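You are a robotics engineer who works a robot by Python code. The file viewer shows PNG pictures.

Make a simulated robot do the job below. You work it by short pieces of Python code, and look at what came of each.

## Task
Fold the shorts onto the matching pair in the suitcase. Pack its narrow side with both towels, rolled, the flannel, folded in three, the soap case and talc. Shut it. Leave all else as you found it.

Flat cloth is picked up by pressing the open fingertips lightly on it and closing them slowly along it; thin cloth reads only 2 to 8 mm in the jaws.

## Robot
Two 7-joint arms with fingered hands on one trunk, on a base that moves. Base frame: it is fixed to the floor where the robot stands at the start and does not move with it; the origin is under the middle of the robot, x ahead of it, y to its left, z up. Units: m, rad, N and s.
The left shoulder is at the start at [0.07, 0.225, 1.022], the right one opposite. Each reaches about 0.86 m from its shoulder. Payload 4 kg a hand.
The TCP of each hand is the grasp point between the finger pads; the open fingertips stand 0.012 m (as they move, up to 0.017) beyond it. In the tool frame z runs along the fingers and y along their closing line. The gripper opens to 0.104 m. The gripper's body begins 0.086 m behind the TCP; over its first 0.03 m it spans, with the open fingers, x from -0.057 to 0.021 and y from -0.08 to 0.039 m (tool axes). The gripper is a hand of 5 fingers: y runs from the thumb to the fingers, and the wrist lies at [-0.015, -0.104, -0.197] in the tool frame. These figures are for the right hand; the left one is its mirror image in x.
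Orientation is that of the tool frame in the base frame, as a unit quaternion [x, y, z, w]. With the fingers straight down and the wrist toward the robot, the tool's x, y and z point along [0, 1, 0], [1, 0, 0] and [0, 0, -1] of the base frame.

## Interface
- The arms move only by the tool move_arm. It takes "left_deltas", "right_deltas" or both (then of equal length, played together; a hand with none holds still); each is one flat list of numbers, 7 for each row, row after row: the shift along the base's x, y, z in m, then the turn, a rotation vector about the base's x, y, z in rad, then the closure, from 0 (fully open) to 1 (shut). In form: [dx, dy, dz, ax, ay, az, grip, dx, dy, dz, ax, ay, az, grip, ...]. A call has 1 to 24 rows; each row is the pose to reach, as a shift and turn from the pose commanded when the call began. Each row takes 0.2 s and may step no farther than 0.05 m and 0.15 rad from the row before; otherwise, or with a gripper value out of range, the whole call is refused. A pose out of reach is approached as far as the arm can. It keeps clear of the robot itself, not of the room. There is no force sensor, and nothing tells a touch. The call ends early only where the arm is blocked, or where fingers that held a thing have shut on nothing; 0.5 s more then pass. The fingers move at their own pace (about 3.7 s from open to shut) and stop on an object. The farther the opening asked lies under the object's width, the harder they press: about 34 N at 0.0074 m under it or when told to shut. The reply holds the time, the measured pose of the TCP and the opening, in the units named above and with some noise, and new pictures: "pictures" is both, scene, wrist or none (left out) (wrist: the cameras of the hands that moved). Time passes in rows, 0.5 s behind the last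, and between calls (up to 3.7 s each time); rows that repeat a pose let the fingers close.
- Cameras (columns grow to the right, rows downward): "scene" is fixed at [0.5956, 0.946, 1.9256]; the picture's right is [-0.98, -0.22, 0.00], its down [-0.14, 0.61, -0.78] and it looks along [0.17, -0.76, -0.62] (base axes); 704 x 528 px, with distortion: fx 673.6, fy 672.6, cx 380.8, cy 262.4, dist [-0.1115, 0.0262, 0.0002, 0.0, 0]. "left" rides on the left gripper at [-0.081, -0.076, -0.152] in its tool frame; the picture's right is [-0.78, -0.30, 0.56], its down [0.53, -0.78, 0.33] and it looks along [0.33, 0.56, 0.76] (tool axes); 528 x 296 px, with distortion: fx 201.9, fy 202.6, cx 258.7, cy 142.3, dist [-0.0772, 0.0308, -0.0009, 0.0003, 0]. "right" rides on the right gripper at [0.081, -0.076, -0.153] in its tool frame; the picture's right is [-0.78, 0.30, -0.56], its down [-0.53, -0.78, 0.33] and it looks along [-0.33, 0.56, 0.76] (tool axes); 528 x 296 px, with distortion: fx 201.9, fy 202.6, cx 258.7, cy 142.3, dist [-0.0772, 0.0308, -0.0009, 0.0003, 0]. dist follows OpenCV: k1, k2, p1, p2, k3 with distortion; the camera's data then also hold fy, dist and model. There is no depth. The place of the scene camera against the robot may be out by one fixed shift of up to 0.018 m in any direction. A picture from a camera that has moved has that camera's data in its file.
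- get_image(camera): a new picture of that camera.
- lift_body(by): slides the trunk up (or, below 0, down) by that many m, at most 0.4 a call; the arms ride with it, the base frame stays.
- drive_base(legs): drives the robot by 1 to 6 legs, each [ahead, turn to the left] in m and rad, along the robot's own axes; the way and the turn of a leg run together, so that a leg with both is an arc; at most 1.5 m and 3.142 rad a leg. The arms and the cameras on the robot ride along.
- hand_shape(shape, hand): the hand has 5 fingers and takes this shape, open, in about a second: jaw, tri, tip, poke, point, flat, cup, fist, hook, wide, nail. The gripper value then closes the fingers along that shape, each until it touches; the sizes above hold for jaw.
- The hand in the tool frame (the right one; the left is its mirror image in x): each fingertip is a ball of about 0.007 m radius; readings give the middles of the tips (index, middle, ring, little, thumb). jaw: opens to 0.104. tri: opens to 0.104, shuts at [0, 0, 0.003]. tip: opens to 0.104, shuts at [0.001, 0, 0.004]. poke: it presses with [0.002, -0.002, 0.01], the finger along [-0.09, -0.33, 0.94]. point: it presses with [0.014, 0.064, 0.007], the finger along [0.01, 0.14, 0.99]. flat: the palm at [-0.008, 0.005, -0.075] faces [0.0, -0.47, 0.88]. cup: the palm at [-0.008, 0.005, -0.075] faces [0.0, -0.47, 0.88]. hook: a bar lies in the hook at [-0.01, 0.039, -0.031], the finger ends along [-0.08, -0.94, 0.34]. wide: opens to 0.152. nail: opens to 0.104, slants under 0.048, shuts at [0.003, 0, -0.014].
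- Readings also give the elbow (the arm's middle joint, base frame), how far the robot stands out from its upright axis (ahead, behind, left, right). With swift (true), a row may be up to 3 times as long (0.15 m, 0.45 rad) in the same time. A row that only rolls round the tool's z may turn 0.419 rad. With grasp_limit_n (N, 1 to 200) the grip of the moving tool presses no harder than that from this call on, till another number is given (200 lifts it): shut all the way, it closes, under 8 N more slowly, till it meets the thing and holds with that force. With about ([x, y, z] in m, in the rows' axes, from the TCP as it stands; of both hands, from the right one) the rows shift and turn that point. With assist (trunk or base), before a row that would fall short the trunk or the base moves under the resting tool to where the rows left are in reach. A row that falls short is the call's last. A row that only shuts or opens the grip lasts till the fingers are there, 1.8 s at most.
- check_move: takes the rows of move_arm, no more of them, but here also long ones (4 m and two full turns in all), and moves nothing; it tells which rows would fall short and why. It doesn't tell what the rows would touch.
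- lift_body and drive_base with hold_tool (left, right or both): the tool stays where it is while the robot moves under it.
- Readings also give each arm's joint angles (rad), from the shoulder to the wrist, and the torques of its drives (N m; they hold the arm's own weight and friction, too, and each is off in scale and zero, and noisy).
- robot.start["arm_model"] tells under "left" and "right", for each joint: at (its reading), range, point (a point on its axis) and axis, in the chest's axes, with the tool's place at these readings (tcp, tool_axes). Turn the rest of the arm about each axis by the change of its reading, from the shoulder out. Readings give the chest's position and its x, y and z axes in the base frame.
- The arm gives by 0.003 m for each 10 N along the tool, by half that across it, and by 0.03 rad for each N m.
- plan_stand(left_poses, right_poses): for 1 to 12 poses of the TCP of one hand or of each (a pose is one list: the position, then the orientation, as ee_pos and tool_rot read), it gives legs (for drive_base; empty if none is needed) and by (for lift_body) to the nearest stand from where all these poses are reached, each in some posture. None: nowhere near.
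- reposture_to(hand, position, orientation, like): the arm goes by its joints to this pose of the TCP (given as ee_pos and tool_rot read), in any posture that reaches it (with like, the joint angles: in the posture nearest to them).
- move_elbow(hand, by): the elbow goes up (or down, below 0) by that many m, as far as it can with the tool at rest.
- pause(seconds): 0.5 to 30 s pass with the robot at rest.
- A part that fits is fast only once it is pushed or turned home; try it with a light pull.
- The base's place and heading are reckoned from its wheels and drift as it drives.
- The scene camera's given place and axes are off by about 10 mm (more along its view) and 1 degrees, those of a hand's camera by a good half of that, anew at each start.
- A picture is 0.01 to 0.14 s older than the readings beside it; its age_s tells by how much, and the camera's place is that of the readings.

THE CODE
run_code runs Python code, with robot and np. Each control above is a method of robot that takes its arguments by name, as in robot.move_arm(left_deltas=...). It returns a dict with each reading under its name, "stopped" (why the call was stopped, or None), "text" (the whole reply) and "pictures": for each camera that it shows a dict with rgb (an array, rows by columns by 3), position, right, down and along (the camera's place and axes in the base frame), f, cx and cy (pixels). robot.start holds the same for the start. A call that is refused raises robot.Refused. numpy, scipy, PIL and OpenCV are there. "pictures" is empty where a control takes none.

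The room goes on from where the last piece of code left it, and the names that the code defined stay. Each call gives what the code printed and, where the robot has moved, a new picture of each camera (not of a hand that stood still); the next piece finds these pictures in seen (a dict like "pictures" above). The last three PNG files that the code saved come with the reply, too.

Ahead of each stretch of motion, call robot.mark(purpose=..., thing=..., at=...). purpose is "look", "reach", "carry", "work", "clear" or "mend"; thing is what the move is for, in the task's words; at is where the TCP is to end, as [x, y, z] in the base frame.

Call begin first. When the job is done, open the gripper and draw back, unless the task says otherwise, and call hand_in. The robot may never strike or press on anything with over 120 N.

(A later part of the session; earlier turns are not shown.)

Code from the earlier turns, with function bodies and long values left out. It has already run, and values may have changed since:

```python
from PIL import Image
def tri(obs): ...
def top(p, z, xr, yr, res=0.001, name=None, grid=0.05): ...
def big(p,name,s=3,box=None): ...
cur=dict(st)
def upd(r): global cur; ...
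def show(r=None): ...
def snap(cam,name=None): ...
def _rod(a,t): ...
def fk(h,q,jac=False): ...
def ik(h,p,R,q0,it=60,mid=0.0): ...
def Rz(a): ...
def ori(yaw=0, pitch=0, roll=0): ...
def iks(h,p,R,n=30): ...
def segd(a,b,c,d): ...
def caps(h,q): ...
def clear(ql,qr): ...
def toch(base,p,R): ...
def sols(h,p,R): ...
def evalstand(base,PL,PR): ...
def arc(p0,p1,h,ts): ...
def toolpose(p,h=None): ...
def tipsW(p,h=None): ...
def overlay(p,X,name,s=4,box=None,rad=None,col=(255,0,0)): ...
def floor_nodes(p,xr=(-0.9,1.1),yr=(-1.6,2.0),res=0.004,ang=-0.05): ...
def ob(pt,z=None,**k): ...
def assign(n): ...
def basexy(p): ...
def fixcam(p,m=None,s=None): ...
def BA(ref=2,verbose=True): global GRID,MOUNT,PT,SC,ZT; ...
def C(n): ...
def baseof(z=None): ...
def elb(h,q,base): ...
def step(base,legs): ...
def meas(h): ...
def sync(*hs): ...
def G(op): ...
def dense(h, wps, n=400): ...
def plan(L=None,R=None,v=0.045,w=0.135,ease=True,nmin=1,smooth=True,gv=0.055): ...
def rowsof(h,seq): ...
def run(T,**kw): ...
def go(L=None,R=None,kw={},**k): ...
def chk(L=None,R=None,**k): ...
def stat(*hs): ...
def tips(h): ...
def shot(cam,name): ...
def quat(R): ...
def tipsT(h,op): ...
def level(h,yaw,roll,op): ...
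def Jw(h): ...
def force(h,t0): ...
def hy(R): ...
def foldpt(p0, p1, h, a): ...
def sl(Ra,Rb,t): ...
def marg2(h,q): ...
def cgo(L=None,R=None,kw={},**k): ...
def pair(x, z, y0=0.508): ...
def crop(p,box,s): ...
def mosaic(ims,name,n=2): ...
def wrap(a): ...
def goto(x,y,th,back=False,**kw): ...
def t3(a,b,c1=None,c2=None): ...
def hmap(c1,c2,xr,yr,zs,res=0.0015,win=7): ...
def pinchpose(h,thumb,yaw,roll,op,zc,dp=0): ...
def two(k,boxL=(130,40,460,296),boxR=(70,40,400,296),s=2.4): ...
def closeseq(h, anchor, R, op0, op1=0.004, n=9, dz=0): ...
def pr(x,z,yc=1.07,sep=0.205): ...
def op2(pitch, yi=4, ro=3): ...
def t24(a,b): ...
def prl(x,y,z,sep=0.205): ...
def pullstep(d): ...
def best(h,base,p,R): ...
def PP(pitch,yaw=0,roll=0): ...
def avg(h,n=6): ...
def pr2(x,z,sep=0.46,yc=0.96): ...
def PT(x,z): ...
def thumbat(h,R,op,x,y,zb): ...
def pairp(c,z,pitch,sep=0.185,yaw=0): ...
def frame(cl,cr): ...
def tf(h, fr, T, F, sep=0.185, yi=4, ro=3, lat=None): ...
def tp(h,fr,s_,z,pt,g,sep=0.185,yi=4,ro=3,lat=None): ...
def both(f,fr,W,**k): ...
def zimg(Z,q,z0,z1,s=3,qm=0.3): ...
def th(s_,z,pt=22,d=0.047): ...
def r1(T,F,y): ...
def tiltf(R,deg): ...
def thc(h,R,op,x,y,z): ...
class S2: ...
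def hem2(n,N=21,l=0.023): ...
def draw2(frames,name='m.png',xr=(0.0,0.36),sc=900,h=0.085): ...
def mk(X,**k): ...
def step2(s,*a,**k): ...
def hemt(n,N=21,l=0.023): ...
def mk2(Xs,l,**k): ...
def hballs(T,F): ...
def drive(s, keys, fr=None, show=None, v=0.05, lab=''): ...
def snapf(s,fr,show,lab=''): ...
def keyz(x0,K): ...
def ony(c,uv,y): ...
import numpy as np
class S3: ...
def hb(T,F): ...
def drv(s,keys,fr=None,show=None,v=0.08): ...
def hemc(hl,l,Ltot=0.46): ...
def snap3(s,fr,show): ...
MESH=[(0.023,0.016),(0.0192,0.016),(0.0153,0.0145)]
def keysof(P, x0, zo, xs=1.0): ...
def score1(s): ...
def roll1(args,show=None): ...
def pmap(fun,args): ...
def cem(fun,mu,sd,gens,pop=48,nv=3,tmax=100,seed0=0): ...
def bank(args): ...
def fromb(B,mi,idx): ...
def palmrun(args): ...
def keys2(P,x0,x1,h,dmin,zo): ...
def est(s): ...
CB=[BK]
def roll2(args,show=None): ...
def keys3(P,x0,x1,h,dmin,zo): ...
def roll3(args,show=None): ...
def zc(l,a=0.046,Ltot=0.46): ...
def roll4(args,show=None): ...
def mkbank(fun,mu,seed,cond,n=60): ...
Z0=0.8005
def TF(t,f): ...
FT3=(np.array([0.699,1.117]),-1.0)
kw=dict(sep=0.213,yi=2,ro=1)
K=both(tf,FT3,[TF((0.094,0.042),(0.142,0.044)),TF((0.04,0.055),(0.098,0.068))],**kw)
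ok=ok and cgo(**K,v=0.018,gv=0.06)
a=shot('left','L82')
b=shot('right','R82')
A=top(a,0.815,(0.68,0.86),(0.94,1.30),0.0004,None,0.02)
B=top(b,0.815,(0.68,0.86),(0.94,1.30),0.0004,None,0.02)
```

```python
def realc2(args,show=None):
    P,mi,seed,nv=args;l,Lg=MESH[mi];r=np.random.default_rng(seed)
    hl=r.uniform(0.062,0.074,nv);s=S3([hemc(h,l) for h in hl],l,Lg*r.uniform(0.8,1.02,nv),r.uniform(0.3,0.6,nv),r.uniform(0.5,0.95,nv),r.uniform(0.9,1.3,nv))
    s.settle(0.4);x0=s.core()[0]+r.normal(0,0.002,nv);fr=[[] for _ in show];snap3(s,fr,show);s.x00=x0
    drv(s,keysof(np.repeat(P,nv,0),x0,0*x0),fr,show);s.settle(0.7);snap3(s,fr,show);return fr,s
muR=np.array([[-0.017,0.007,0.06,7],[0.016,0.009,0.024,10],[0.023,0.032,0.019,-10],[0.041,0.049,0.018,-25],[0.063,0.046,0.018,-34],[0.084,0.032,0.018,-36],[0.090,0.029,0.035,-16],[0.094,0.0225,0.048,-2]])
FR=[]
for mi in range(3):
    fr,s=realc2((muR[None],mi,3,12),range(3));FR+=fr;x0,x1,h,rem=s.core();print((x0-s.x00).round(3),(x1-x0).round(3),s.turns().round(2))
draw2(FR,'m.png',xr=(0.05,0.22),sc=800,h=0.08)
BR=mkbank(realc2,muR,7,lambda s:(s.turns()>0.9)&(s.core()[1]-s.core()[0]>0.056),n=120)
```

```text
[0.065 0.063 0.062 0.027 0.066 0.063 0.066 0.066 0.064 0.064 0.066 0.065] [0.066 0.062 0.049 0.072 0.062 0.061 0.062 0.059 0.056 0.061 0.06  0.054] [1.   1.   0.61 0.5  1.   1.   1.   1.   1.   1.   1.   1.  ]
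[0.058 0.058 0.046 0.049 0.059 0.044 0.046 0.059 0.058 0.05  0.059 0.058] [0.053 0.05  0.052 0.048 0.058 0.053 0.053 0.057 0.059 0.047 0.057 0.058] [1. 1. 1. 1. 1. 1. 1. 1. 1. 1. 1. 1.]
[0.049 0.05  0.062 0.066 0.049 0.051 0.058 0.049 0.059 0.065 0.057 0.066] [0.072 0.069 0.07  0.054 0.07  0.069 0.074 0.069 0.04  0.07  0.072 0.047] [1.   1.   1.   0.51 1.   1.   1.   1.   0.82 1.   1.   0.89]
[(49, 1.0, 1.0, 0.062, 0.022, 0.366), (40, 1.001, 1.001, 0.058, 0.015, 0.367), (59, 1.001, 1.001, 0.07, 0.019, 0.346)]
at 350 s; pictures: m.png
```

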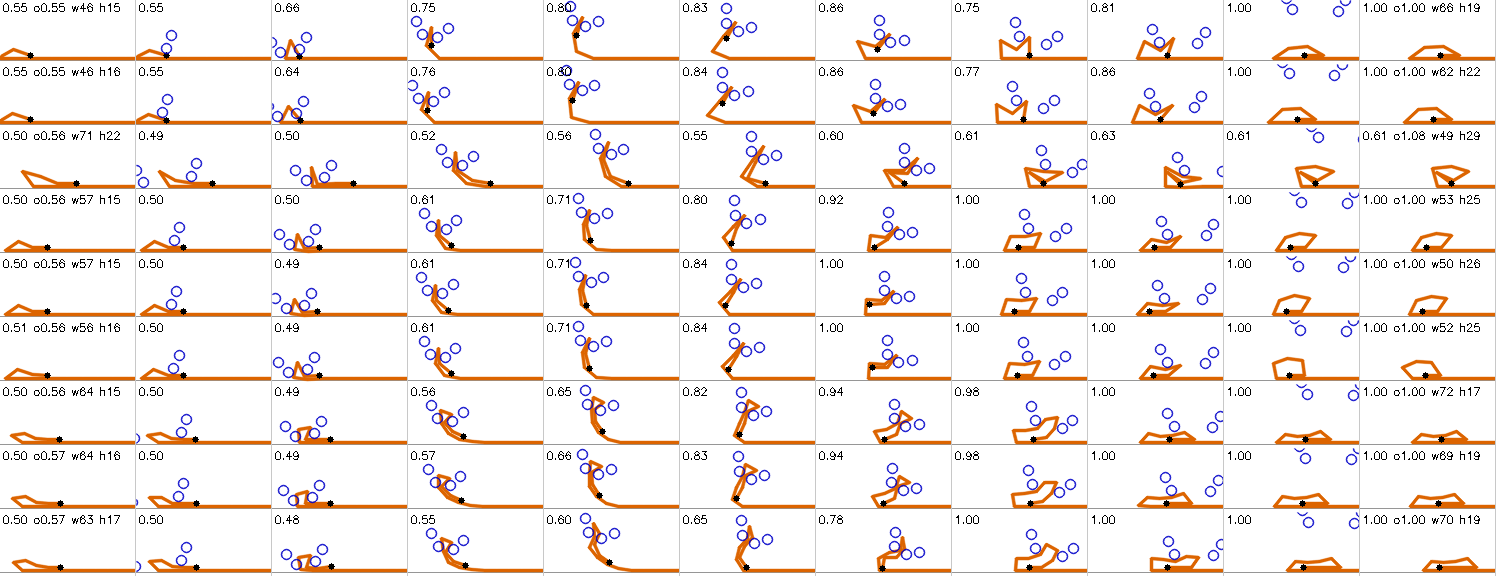

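```python
def keys4(P,x0,dmin,zo):
    K=[]
    for k in range(P.shape[1]):
        d=np.clip(P[:,k,2],dmin,0.115);pt=np.radians(np.clip(P[:,k,3],-45,45));T=x0+P[:,k,0]+1j*(np.maximum(P[:,k,1],0.007)+zo);F=T+d*np.exp(1j*pt)
        b=hb(T,F);lift=np.maximum((0.012 if k<3 else 0.0155)-b[:,4:].imag.min(1),0);lift=np.maximum(lift,0.007-T.imag);K.append((T+1j*lift,F+1j*lift))
    return [(K[0][0]+0.035j,K[0][1]+0.035j)]+K+[(K[-1][0]+0.035j-0.003,K[-1][1]+0.035j+0.004)]
def roll5(args,show=None):
    P,mi,seed,nv=args;r=np.random.default_rng(seed);C_=len(P);rep=lambda v:np.tile(v,C_);B=CB[0]
    s=fromb(B,mi,rep(r.choice(len(B[mi]['X']),nv,replace=nv>len(B[mi]['X']))));s.settle(0.05);x0,x1,h,rem=s.core();t0=s.turns().copy();o0=s.outer().copy();e0=s.Z.real[:,-1].copy();fr=None;E0=est(s)[0]
    if show is not None: fr=[[] for _ in show];snap3(s,fr,show)
    drv(s,keys4(np.repeat(P,nv,0),x0+rep(r.normal(0,0.003,nv)),0.0135+0.003*(2*np.round(o0*2)/2-0.3),rep(r.normal(0,0.001,nv))),fr,show,v=0.09);s.settle(0.6)
    if show is not None: snap3(s,fr,show);return fr,s
    e,w,h=est(s);g=(s.outer()-o0+s.turns()-t0)/2
    return np.nan_to_num(1.5*(e-E0)+3*np.minimum(g,0.55)-12*np.maximum(w-1.5*h,0)-4*abs(s.Z.real[:,-1]-e0)).reshape(C_,nv)
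CB[0]=BR
mA=np.array([[-0.015,0.007,0.058,14],[0.008,0.007,0.034,10],[0.014,0.012,0.02,5],[0.026,0.044,0.018,0],[0.06,0.052,0.018,-33],[0.094,0.034,0.018,-42],[0.1,0.027,0.045,-15],[0.11,0.033,0.055,-3]])
mB=np.array([[-0.013,0.007,0.09,4],[-0.002,0.007,0.045,7],[0.004,0.008,0.02,12],[0.014,0.04,0.018,-5],[0.045,0.052,0.018,-35],[0.078,0.036,0.018,-44],[0.088,0.027,0.05,-15],[0.098,0.033,0.06,-3]])
sdd=np.tile([0.006,0.004,0.005,8.],(8,1))
mB,sB=cem(roll5,mB,sdd,60,pop=60,nv=4,tmax=330,seed0=1100);print(mB)
FR=[]
for mi in range(3):
    fr,s=roll5((mB[None],mi,999,3),range(3));FR+=fr
draw2(FR,'m.png',xr=(0.07,0.27),sc=680,h=0.09)
```

```text
0 mu -1.34 best 0.19 mean -1.22 | 1 mu -0.31 best 0.87 mean -0.67 | 2 mu 0.24 best 1.10 mean -0.36 | 3 mu 0.84 best 1.01 mean -0.34 | 4 mu 0.24 best 1.04 mean -0.13 | 5 mu 0.51 best 1.00 mean 0.05 | 6 mu 1.00 best 1.35 mean 0.28 | 7 mu 0.88 best 0.95 mean 0.12 | 8 mu 1.15 best 1.36 mean 0.42 | 9 mu 0.81 best 1.25 mean 0.32 | 10 mu 0.98 best 1.39 mean 0.62 | 11 mu 0.99 best 1.48 mean 0.75 | 12 mu 0.88 best 1.31 mean 0.41 | 13 mu 0.91 best 1.44 mean 0.65 | 14 mu 0.61 best 1.27 mean 0.57 | 15 mu 0.96 best 1.53 mean 1.09 | 16 mu 1.01 best 1.43 mean 0.77 | 17 mu 1.19 best 1.45 mean 0.86 | 18 mu 1.32 best 1.36 mean 0.83 | 19 mu 1.22 best 1.56 mean 0.87 | 20 mu 0.60 best 1.40 mean 0.94 | 21 mu 1.15 best 1.34 mean 0.60 | 22 mu 1.04 best 1.49 mean 0.88 | 23 mu 1.05 best 1.55 mean 1.17 | [[ -0.0257   0.0077   0.0906   9.348 ]
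 [  0.0014   0.0057   0.0453   6.8497]
 [  0.0014   0.0103   0.0171  23.5985]
 [  0.0166   0.0391   0.013   -3.249 ]
 [  0.0414   0.0453   0.021  -34.4644]
 [  0.0725   0.0316   0.0231 -45.0132]
 [  0.0814   0.0219   0.0392 -10.4032]
 [  0.0953   0.0296   0.0594  -8.7714]]
at 350 s; pictures: m.png
```

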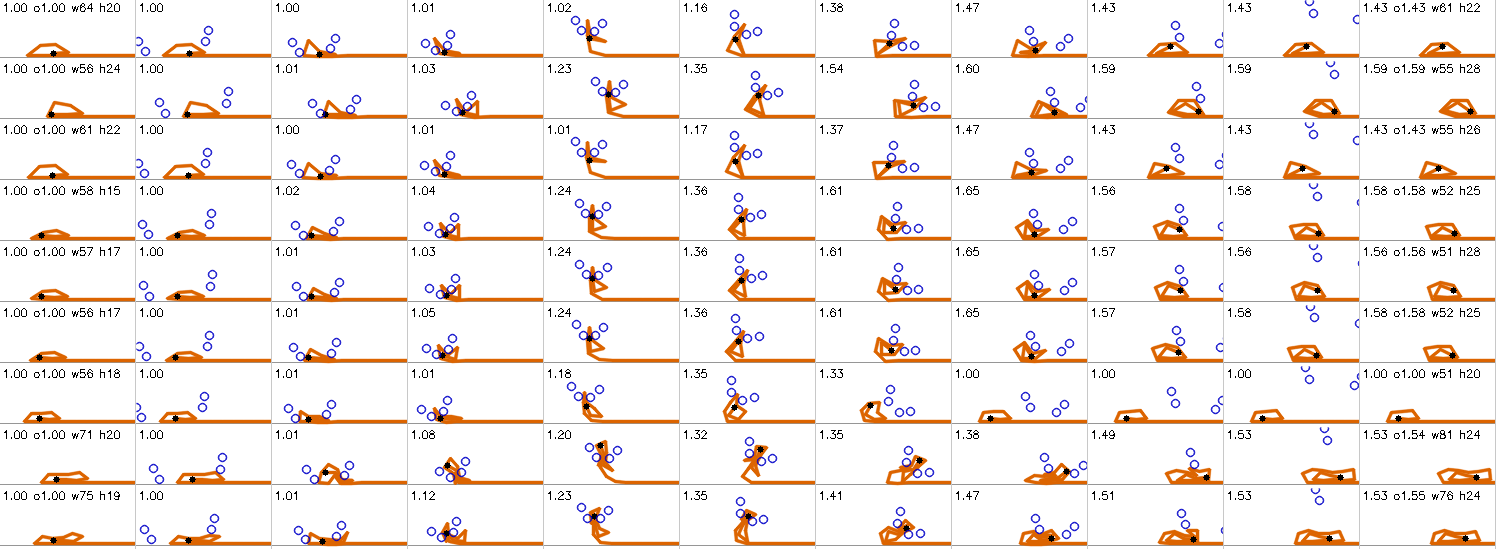

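```python
mA,sA=cem(roll5,mA,sdd,60,pop=60,nv=4,tmax=330,seed0=1100);print(mA)
FR=[]
for mi in range(3):
    fr,s=roll5((mA[None],mi,999,3),range(3));FR+=fr
draw2(FR,'a.png',xr=(0.07,0.27),sc=680,h=0.09)
for m in(mA,mB): _=mkbank(roll5,m,21,lambda s:(s.outer()>1.35))
```

```text
0 mu -0.80 best 0.33 mean -0.54 | 1 mu -0.07 best 0.70 mean -0.43 | 2 mu -0.05 best 0.74 mean -0.25 | 3 mu 0.98 best 0.98 mean -0.24 | 4 mu 0.89 best 1.37 mean 0.07 | 5 mu 1.10 best 1.33 mean 0.28 | 6 mu 0.96 best 1.23 mean 0.31 | 7 mu 0.57 best 1.11 mean 0.31 | 8 mu 0.32 best 0.91 mean 0.21 | 9 mu 1.27 best 1.41 mean 0.56 | 10 mu 1.13 best 1.32 mean 0.69 | 11 mu 1.24 best 1.43 mean 0.87 | 12 mu 1.19 best 1.25 mean 0.75 | 13 mu 1.23 best 1.41 mean 0.91 | 14 mu 1.01 best 1.45 mean 0.88 | 15 mu 1.33 best 1.46 mean 1.06 | 16 mu 1.40 best 1.47 mean 0.89 | 17 mu 1.42 best 1.52 mean 1.14 | 18 mu 0.94 best 1.33 mean 0.90 | 19 mu 1.35 best 1.40 mean 0.92 | 20 mu 1.29 best 1.42 mean 1.11 | 21 mu 1.28 best 1.38 mean 0.84 | 22 mu 1.06 best 1.43 mean 1.06 | 23 mu 1.41 best 1.50 mean 1.28 | 24 mu 1.39 best 1.45 mean 1.07 | 25 mu 1.41 best 1.48 mean 1.12 | 26 mu 1.08 best 1.48 mean 1.09 | 27 mu 1.10 best 1.46 mean 1.13 | 28 mu 1.38 best 1.42 mean 1.16 | 29 mu 1.42 best 1.47 mean 1.34 | [[ -0.0151   0.0043   0.0617   3.4706]
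 [  0.0084  -0.0006   0.0377   9.9759]
 [  0.0169   0.0183   0.0212   2.8392]
 [  0.0313   0.0407   0.0142  -0.0728]
 [  0.0508   0.0451   0.0199 -30.5407]
 [  0.0893   0.027    0.011  -39.2793]
 [  0.0943   0.0166   0.043   -7.6881]
 [  0.1182   0.0352   0.0589   5.5585]]
[(60, 1.451, 1.451, 0.057, 0.025, 0.318), (60, 1.574, 1.574, 0.052, 0.025, 0.316), (57, 1.516, 1.534, 0.07, 0.023, 0.273)]
[(59, 1.449, 1.449, 0.057, 0.025, 0.32), (60, 1.572, 1.572, 0.052, 0.026, 0.316), (50, 1.502, 1.53, 0.077, 0.023, 0.273)]
at 350 s; pictures: a.png
```

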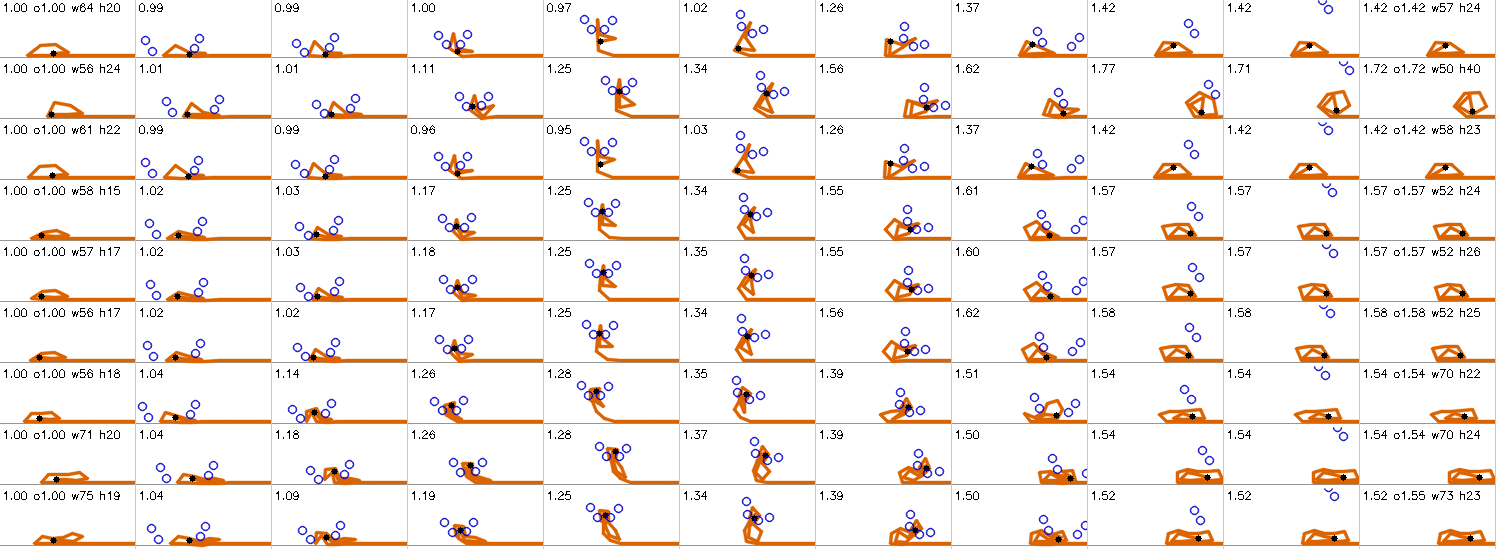

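```python
print(mA)
FO4=(np.array([0.77,0.805]),-1.0)
K=both(tf,FO4,[((0.025,0.875),(0.08,0.868))],sep=0.195)
robot.mark(purpose='mend',thing='orange towel',at=[float(v) for v in K['R'][-1][0]])
ok=cgo(**K)
stat()
a=shot('left','L83');b=shot('right','R83');big(a,'a.png',3,(130,0,528,260));big(b,'b.png',3,(0,0,400,260))
A=top(a,0.815,(0.72,0.96),(0.62,0.98),0.0005,None,0.02);B=top(b,0.815,(0.72,0.96),(0.62,0.98),0.0005,None,0.02)
Image.fromarray(np.hstack([A,B])).save('m.png');print(a['position'],b['position'])
```

```text
[[ -0.0151   0.0043   0.0617   3.4706]
 [  0.0084  -0.0006   0.0377   9.9759]
 [  0.0169   0.0183   0.0212   2.8392]
 [  0.0313   0.0407   0.0142  -0.0728]
 [  0.0508   0.0451   0.0199 -30.5407]
 [  0.0893   0.027    0.011  -39.2793]
 [  0.0943   0.0166   0.043   -7.6881]
 [  0.1182   0.0352   0.0589   5.5585]]
left pos [0.8239 0.8999 0.8757] err [-0.6  0.1  0.9] rot [0.    0.004 0.001] open 0.0424 q [1.22, 0.192, -1.756, 1.36, 0.716, -1.084, 1.47] tq [19.17, -1.76, 6.92, 2.3, -0.42, 0.29, 0.22] elb [0.649, 1.213, 1.181]
right pos [0.8208 0.7085 0.8753] err [-0.3  0.1  0.5] rot [ 0.002  0.    -0.004] open 0.043 q [1.192, 0.822, -1.696, 1.564, 0.855, -0.759, 0.983] tq [13.87, 1.99, 4.66, 2.8, -0.53, 0.36, 0.05] elb [0.518, 0.498, 1.206]
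t 352.1 chest [0.2566, 0.9692, 1.2968]
[0.7466 0.8304 1.047 ] [0.7592 0.7765 1.0415]
at 352 s; pictures: scene, right, left, a.png, b.png, m.png
```

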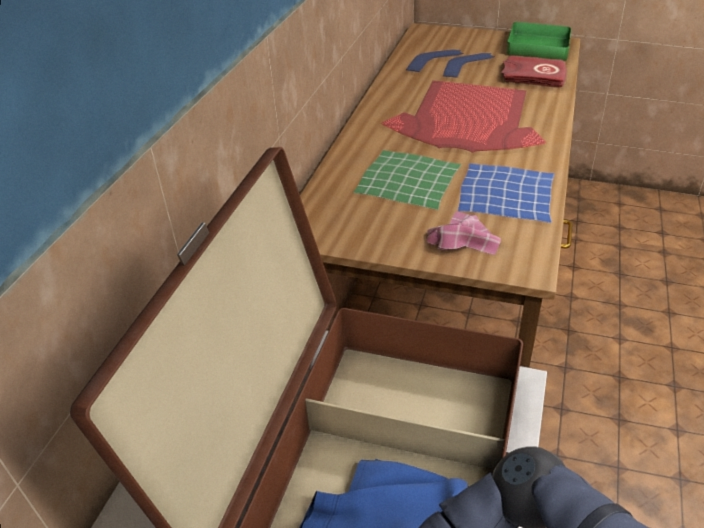

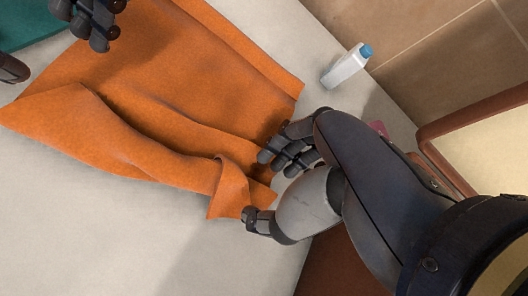

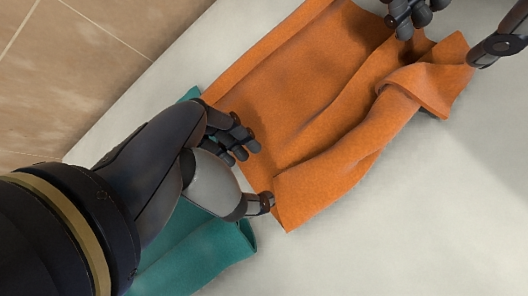

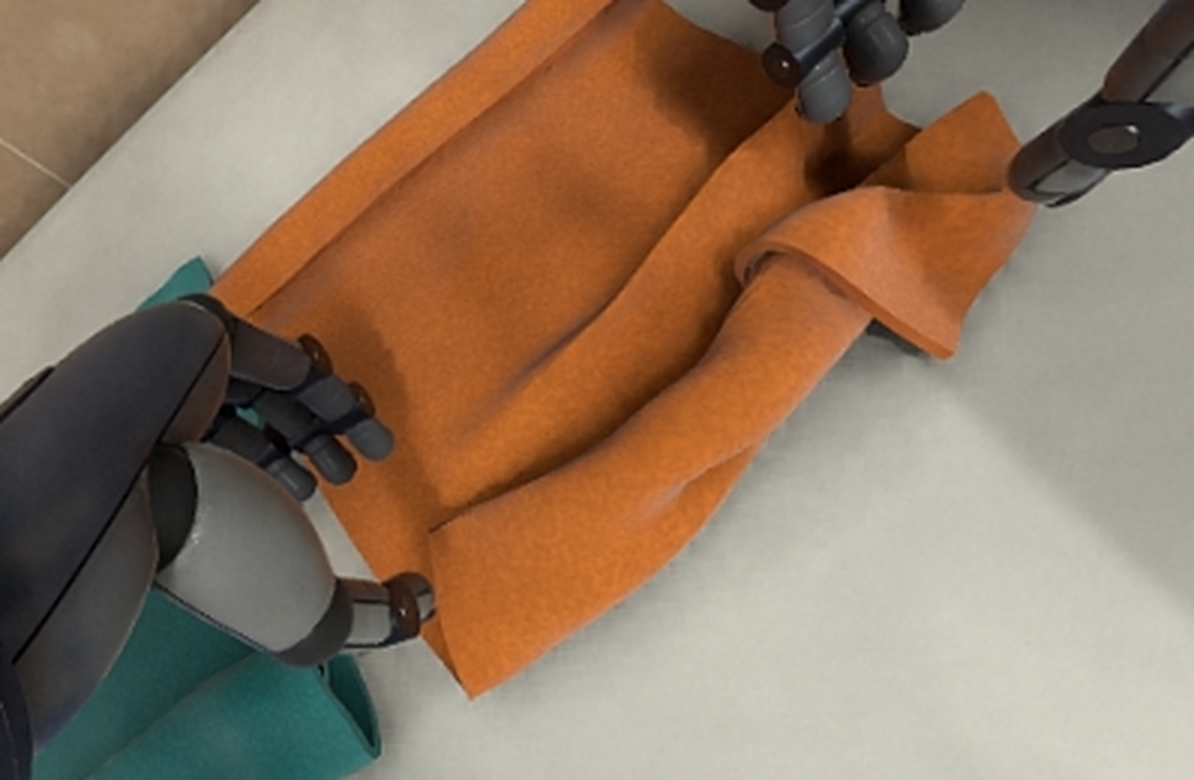

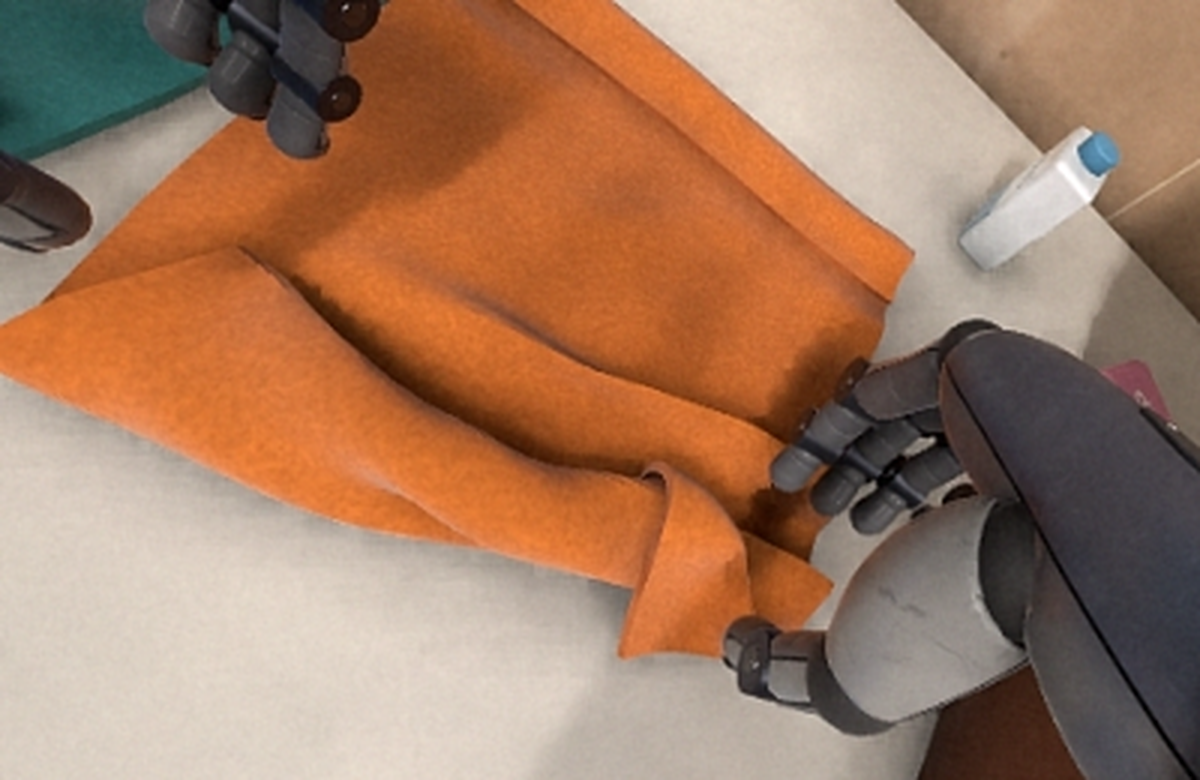

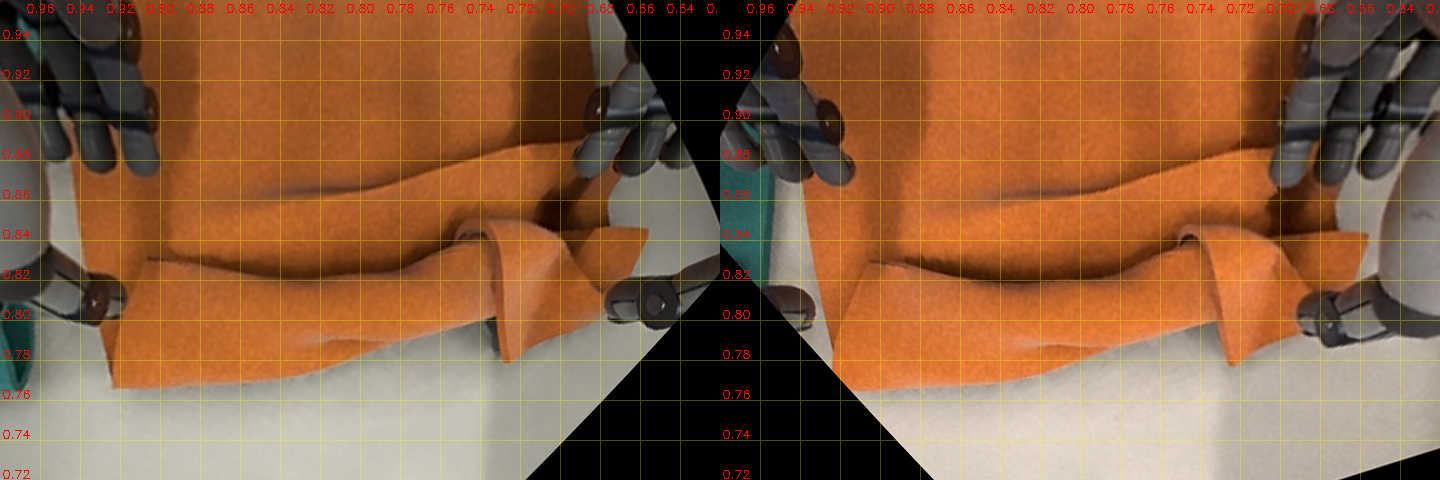

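```python
import inspect
a=shot('left','L84');b=shot('right','R84')
mosaic([crop(a,(0,0,528,296),2.2),crop(b,(0,0,528,296),2.2)],'m.png')
ta=top(a,0.81,(0.6,1.15),(0.6,1.3),0.001);tb=top(b,0.81,(0.6,1.15),(0.6,1.3),0.001)
mosaic([ta,tb],'m2.png')
stat()
```

```text
left pos [0.8239 0.8999 0.8757] err [-0.6  0.1  0.9] rot [0.    0.004 0.001] open 0.0424 q [1.22, 0.192, -1.756, 1.36, 0.716, -1.084, 1.47] tq [19.17, -1.76, 6.92, 2.3, -0.42, 0.29, 0.22] elb [0.649, 1.213, 1.181]
right pos [0.8208 0.7085 0.8753] err [-0.3  0.1  0.5] rot [ 0.002  0.    -0.004] open 0.043 q [1.192, 0.822, -1.696, 1.564, 0.855, -0.759, 0.983] tq [13.87, 1.99, 4.66, 2.8, -0.53, 0.36, 0.05] elb [0.518, 0.498, 1.206]
t 352.1 chest [0.2566, 0.9692, 1.2968]
at 352 s; pictures: m2.png
```

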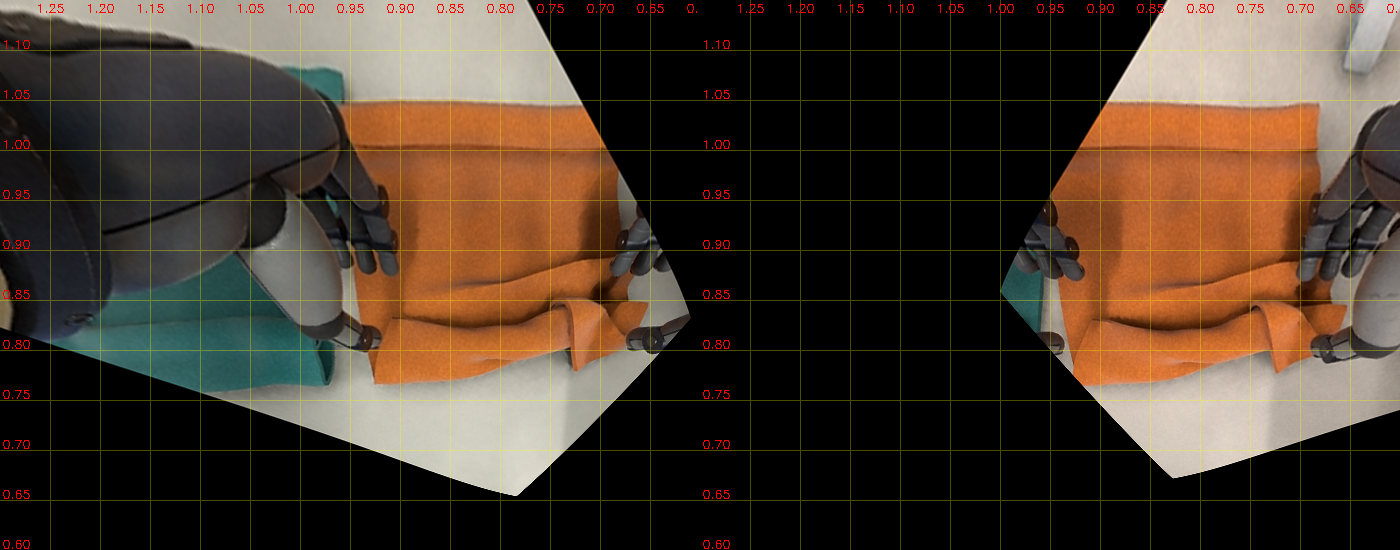

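```python
mosaic([crop(a,(0,0,528,296),2.6),crop(b,(0,0,528,296),2.6)],'m3.png',n=1)
mosaic([crop(a,(230,60,460,296),4),crop(b,(100,60,330,296),4)],'m4.png')
```

```text
at 352 s; pictures: m3.png, m4.png
```

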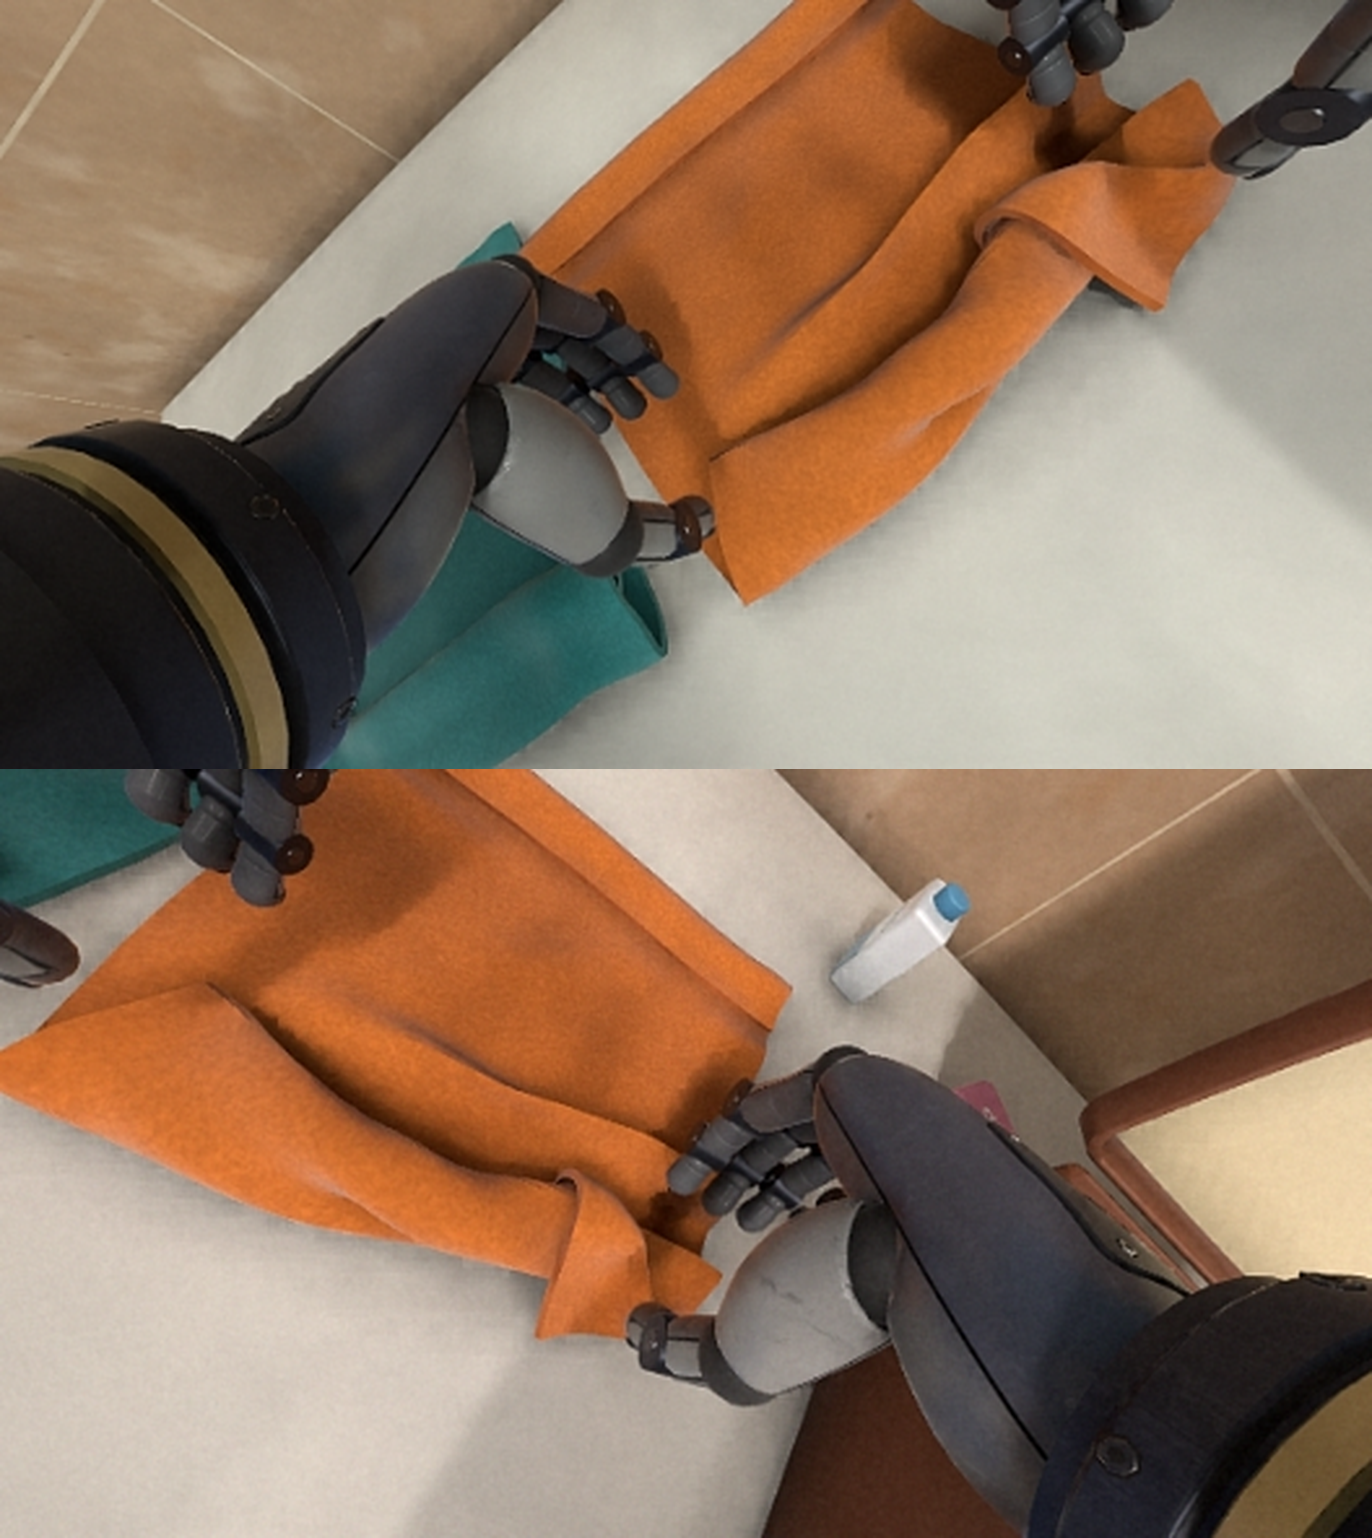

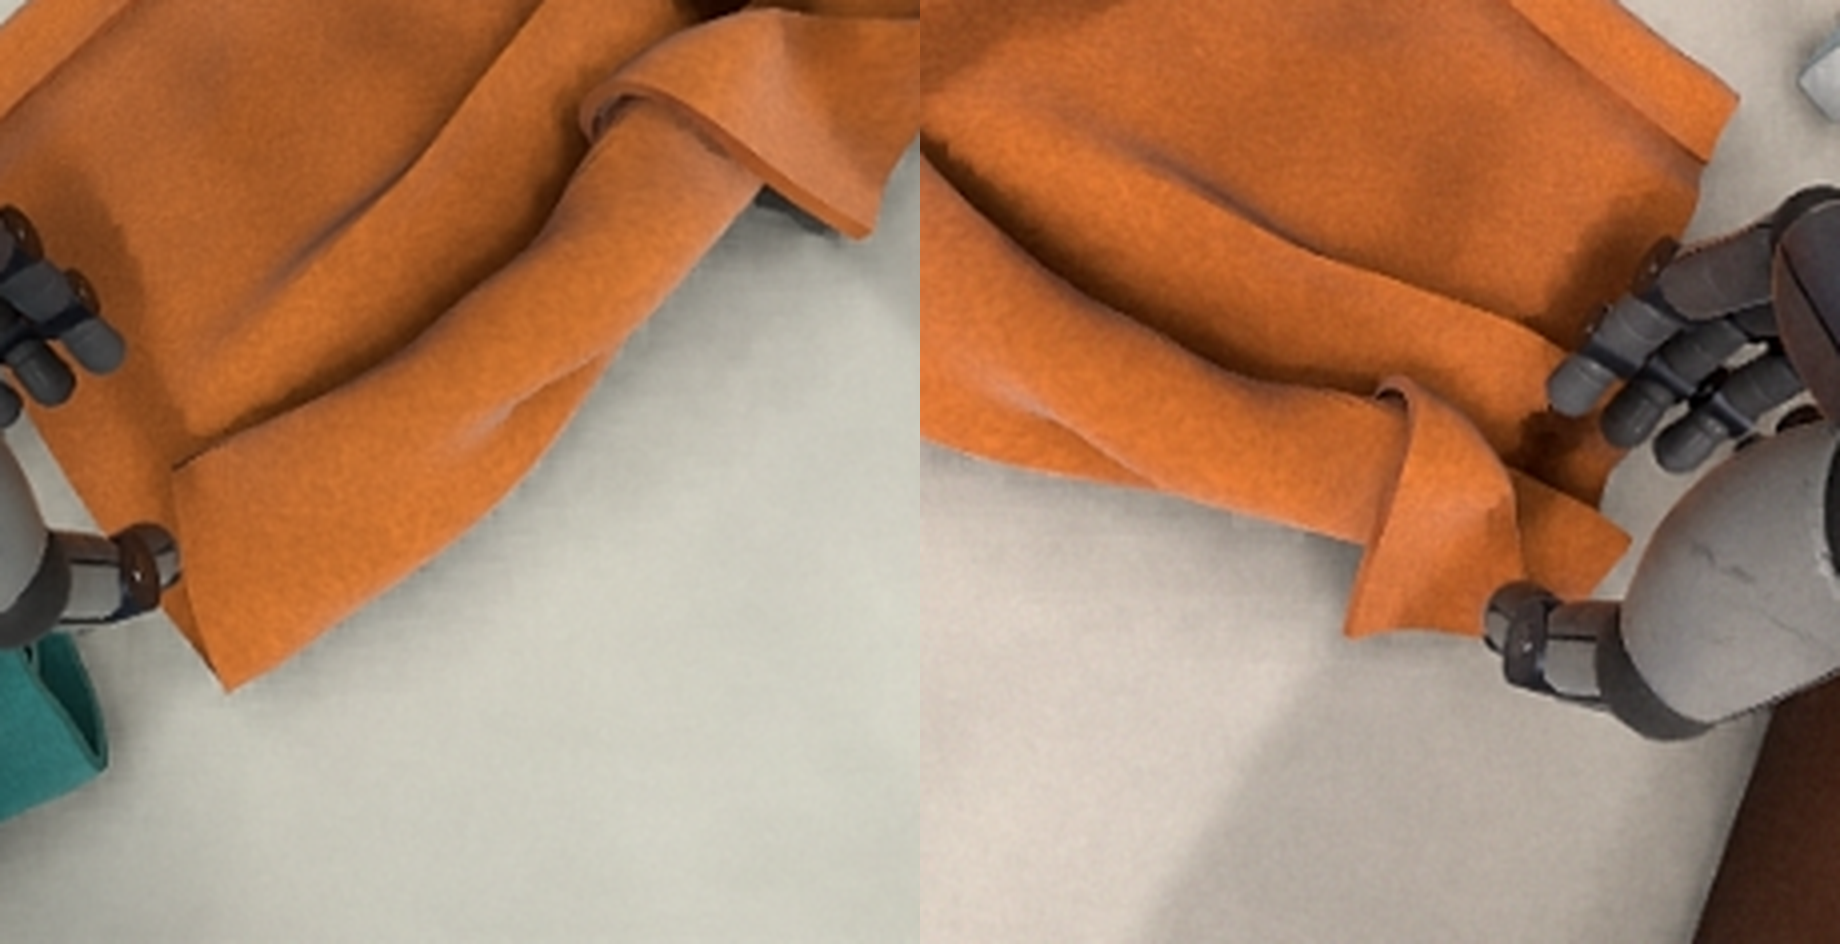

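```python
def LR(l,r): return tri([(a,(230+l[0]/4,60+l[1]/4)),(b,(100+(r[0]-920)/4,60+r[1]/4))])
for nm,l,r in [('loop',(590,105),(1390,380)),('tip',(866,236),(1350,635)),('top2',(770,14),(1500,485)),('edge mid',(640,88),(1408,410))]:
    X,e=LR(l,r);print(nm,X.round(4),e.round(4))
def LR2(l,r): return tri([(a,(l[0]/2.6,l[1]/2.6)),(b,(r[0]/2.6,(r[1]-769)/2.6))])
for nm,l,r in [('FL',(710,461),(207,985)),('side',(1195,80),(720,1275)),('crease',(890,440),(310,1185))]:
    X,e=LR2(l,r);print(nm,X.round(4),e.round(4))
print(tips('left').round(3));print(tips('right').round(3))
```

```text
loop [0.8411 0.7503 0.8261] [0.001 0.001]
tip [0.7795 0.7195 0.799 ] [0.0008 0.0008]
top2 [0.8298 0.7096 0.8327] [0.0008 0.0008]
edge mid [0.8325 0.7433 0.8366] [0.0007 0.0007]
FL [0.8312 0.9079 0.8091] [0.0009 0.0009]
side [0.8408 0.6595 0.82  ] [0.0004 0.0004]
crease [0.7893 0.8309 0.8107] [0.0041 0.0041]
[[0.85  0.891 0.869]
 [0.852 0.908 0.868]
 [0.854 0.925 0.872]
 [0.859 0.941 0.882]
 [0.795 0.903 0.876]]
[[0.847 0.716 0.869]
 [0.849 0.699 0.867]
 [0.85  0.683 0.871]
 [0.854 0.666 0.881]
 [0.792 0.707 0.875]]
at 352 s; pictures: none, as the robot has not moved
```

```python
W0=(np.array([0.,0.]),0.0)
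def tfw(h,T,F,y,yi=4,ro=3): return tf(h,W0,T,F,yi=yi,ro=ro,lat=y)
def tpw(h,x,y,z,pt,g,yi=4,ro=3): return tp(h,W0,x,z,pt,g,yi=yi,ro=ro,lat=y)
Lw=[tfw('left',(0.798,0.84),(0.847,0.837),0.889,6,7),tfw('left',(0.798,0.8165),(0.847,0.8138),0.889,6,7)]
Rw=[tfw('right',(0.716,0.85),(0.790,0.847),0.7085,2,3),tfw('right',(0.718,0.812),(0.792,0.8085),0.7085,2,3)]
for h,w in(('left',Lw[-1]),('right',Rw[-1])): print(h,w[0].round(4),(tipsT(h,0.104*(1-w[2]))@w[1].T+w[0]).round(4))
chk(L=Lw,R=Rw)
```

```text
left [0.8225 0.8868 0.8185] [[0.8461 0.8778 0.8146]
 [0.8478 0.8946 0.8124]
 [0.8496 0.9108 0.8144]
 [0.8546 0.9268 0.8244]
 [0.798  0.889  0.8165]]
right [0.7551 0.7097 0.8136] [[0.7918 0.7171 0.8088]
 [0.7923 0.7002 0.8079]
 [0.793  0.684  0.8111]
 [0.7969 0.6685 0.8221]
 [0.718  0.7085 0.812 ]]
6 rows: every row is in reach
left fingertips at the last pose, as now bent (base frame): [[0.848, 0.877, 0.815], [0.851, 0.894, 0.813], [0.852, 0.911, 0.815], [0.856, 0.927, 0.825], [0.793, 0.889, 0.817]]
right fingertips at the last pose, as now bent (base frame): [[0.782, 0.717, 0.809], [0.783, 0.7, 0.808], [0.783, 0.684, 0.811], [0.786, 0.668, 0.822], [0.725, 0.709, 0.811]]
at 352 s; pictures: scene
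```

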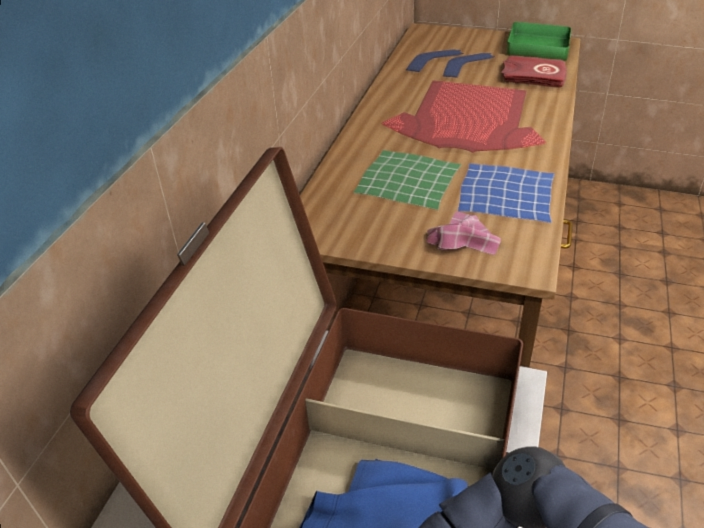

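```python
Lw=[tfw('left',(0.798,0.84),(0.847,0.837),0.889,6,4),tfw('left',(0.798,0.8165),(0.847,0.8143),0.889,6,4)]
robot.mark(purpose='mend',thing='orange towel',at=[float(v) for v in Lw[-1][0]])
go(L=Lw,R=Rw,v=0.03,kw=dict(grasp_limit_n=10))
stat()
a,b=two(85)
```

```text
left pos [0.8214 0.8862 0.8218] err [-1.1 -0.4  3.1] rot [ 0.002  0.005 -0.005] open 0.037 q [1.114, 0.131, -1.812, 1.244, 0.52, -0.972, 1.567] tq [16.06, -2.49, 5.45, 1.91, -0.12, 0.17, 0.16] elb [0.635, 1.193, 1.149]
right pos [0.7546 0.7102 0.8154] err [-0.5  0.5  1.8] rot [-0.    -0.004 -0.002] open 0.0582 q [0.97, 0.895, -1.684, 1.705, 0.396, -0.724, 1.319] tq [9.42, 4.88, 3.99, 3.85, -0.28, 0.07, -0.01] elb [0.477, 0.483, 1.171]
t 353.8 chest [0.2551, 0.9692, 1.2985]
at 354 s; pictures: scene, right, left, m.png
```

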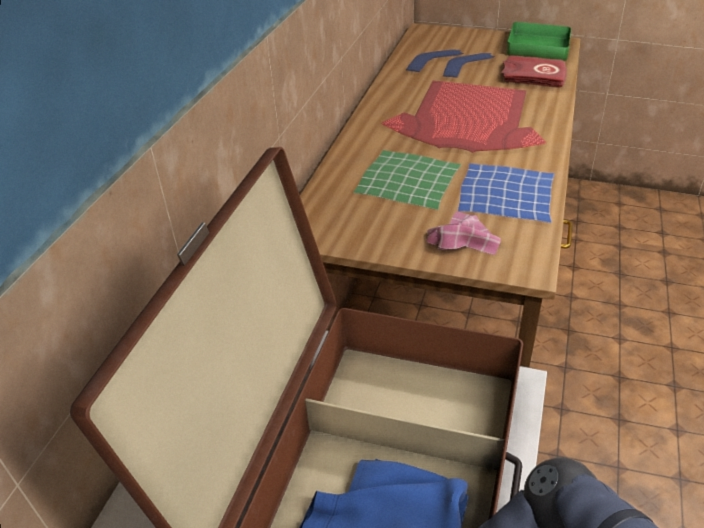

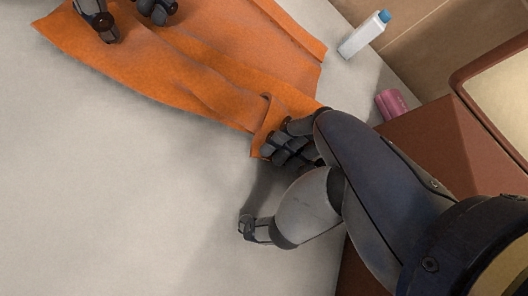

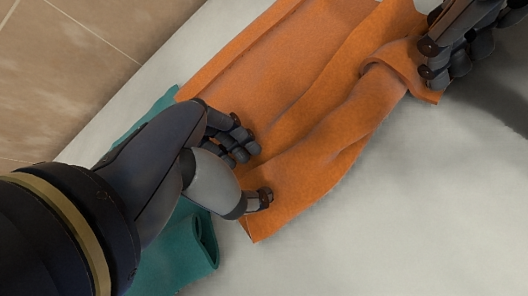

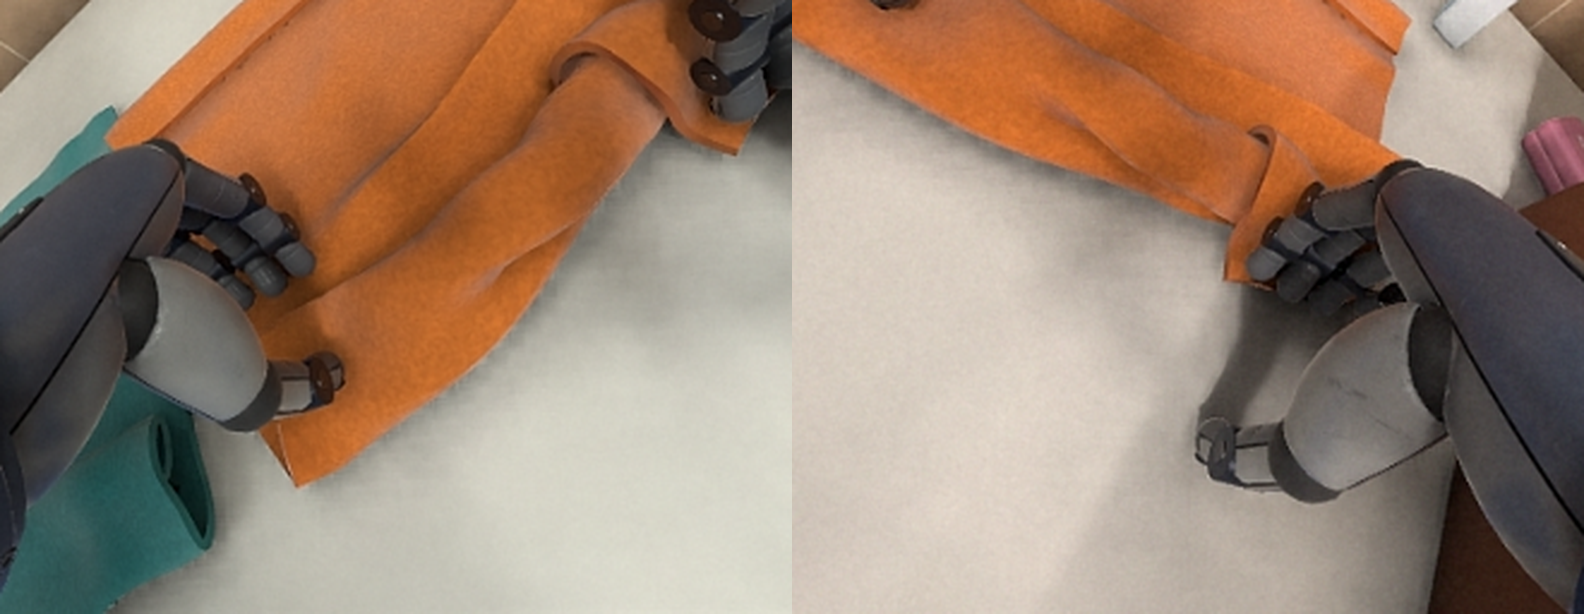

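```python
print(tips('left').round(4));print(tips('right').round(4))
```

```text
[[0.8449 0.877  0.8175]
 [0.8474 0.8938 0.8167]
 [0.849  0.9106 0.8194]
 [0.8536 0.9268 0.8303]
 [0.7969 0.8882 0.8199]]
[[0.7916 0.7181 0.8105]
 [0.7912 0.7005 0.8107]
 [0.7925 0.685  0.8117]
 [0.7955 0.668  0.8238]
 [0.7176 0.7086 0.8132]]
at 354 s; pictures: none, as the robot has not moved
```

```python
Lw=[tfw('left',(0.798,0.8175),(0.843,0.8122),0.889,6,4),tfw('left',(0.798,0.8178),(0.824,0.8130),0.889,6,4),tfw('left',(0.799,0.8185),(0.8195,0.8150),0.889,6,4)]
Lw.append((Lw[-1][0],Lw[-1][1],1.0))
go(L=Lw,gv=0.04,kw=dict(grasp_limit_n=10))
stat('left');print(tips('left').round(4))
a,b=two(86)
```

```text
left pos [0.8088 0.8882 0.8213] err [-0.8  0.1  1.2] rot [ 0.003  0.004 -0.001] open 0.0134 q [1.117, 0.14, -1.787, 1.251, 0.632, -0.988, 1.497] tq [17.62, -2.39, 5.87, 1.95, -0.07, 0.12, 0.11] elb [0.636, 1.196, 1.15]
t 356.3 chest [0.2557, 0.9689, 1.2983]
[[0.82   0.8806 0.8171]
 [0.8223 0.8979 0.8157]
 [0.8196 0.9142 0.8179]
 [0.8255 0.9303 0.8285]
 [0.8024 0.8884 0.8208]]
at 356 s; pictures: scene, left, m.png
```

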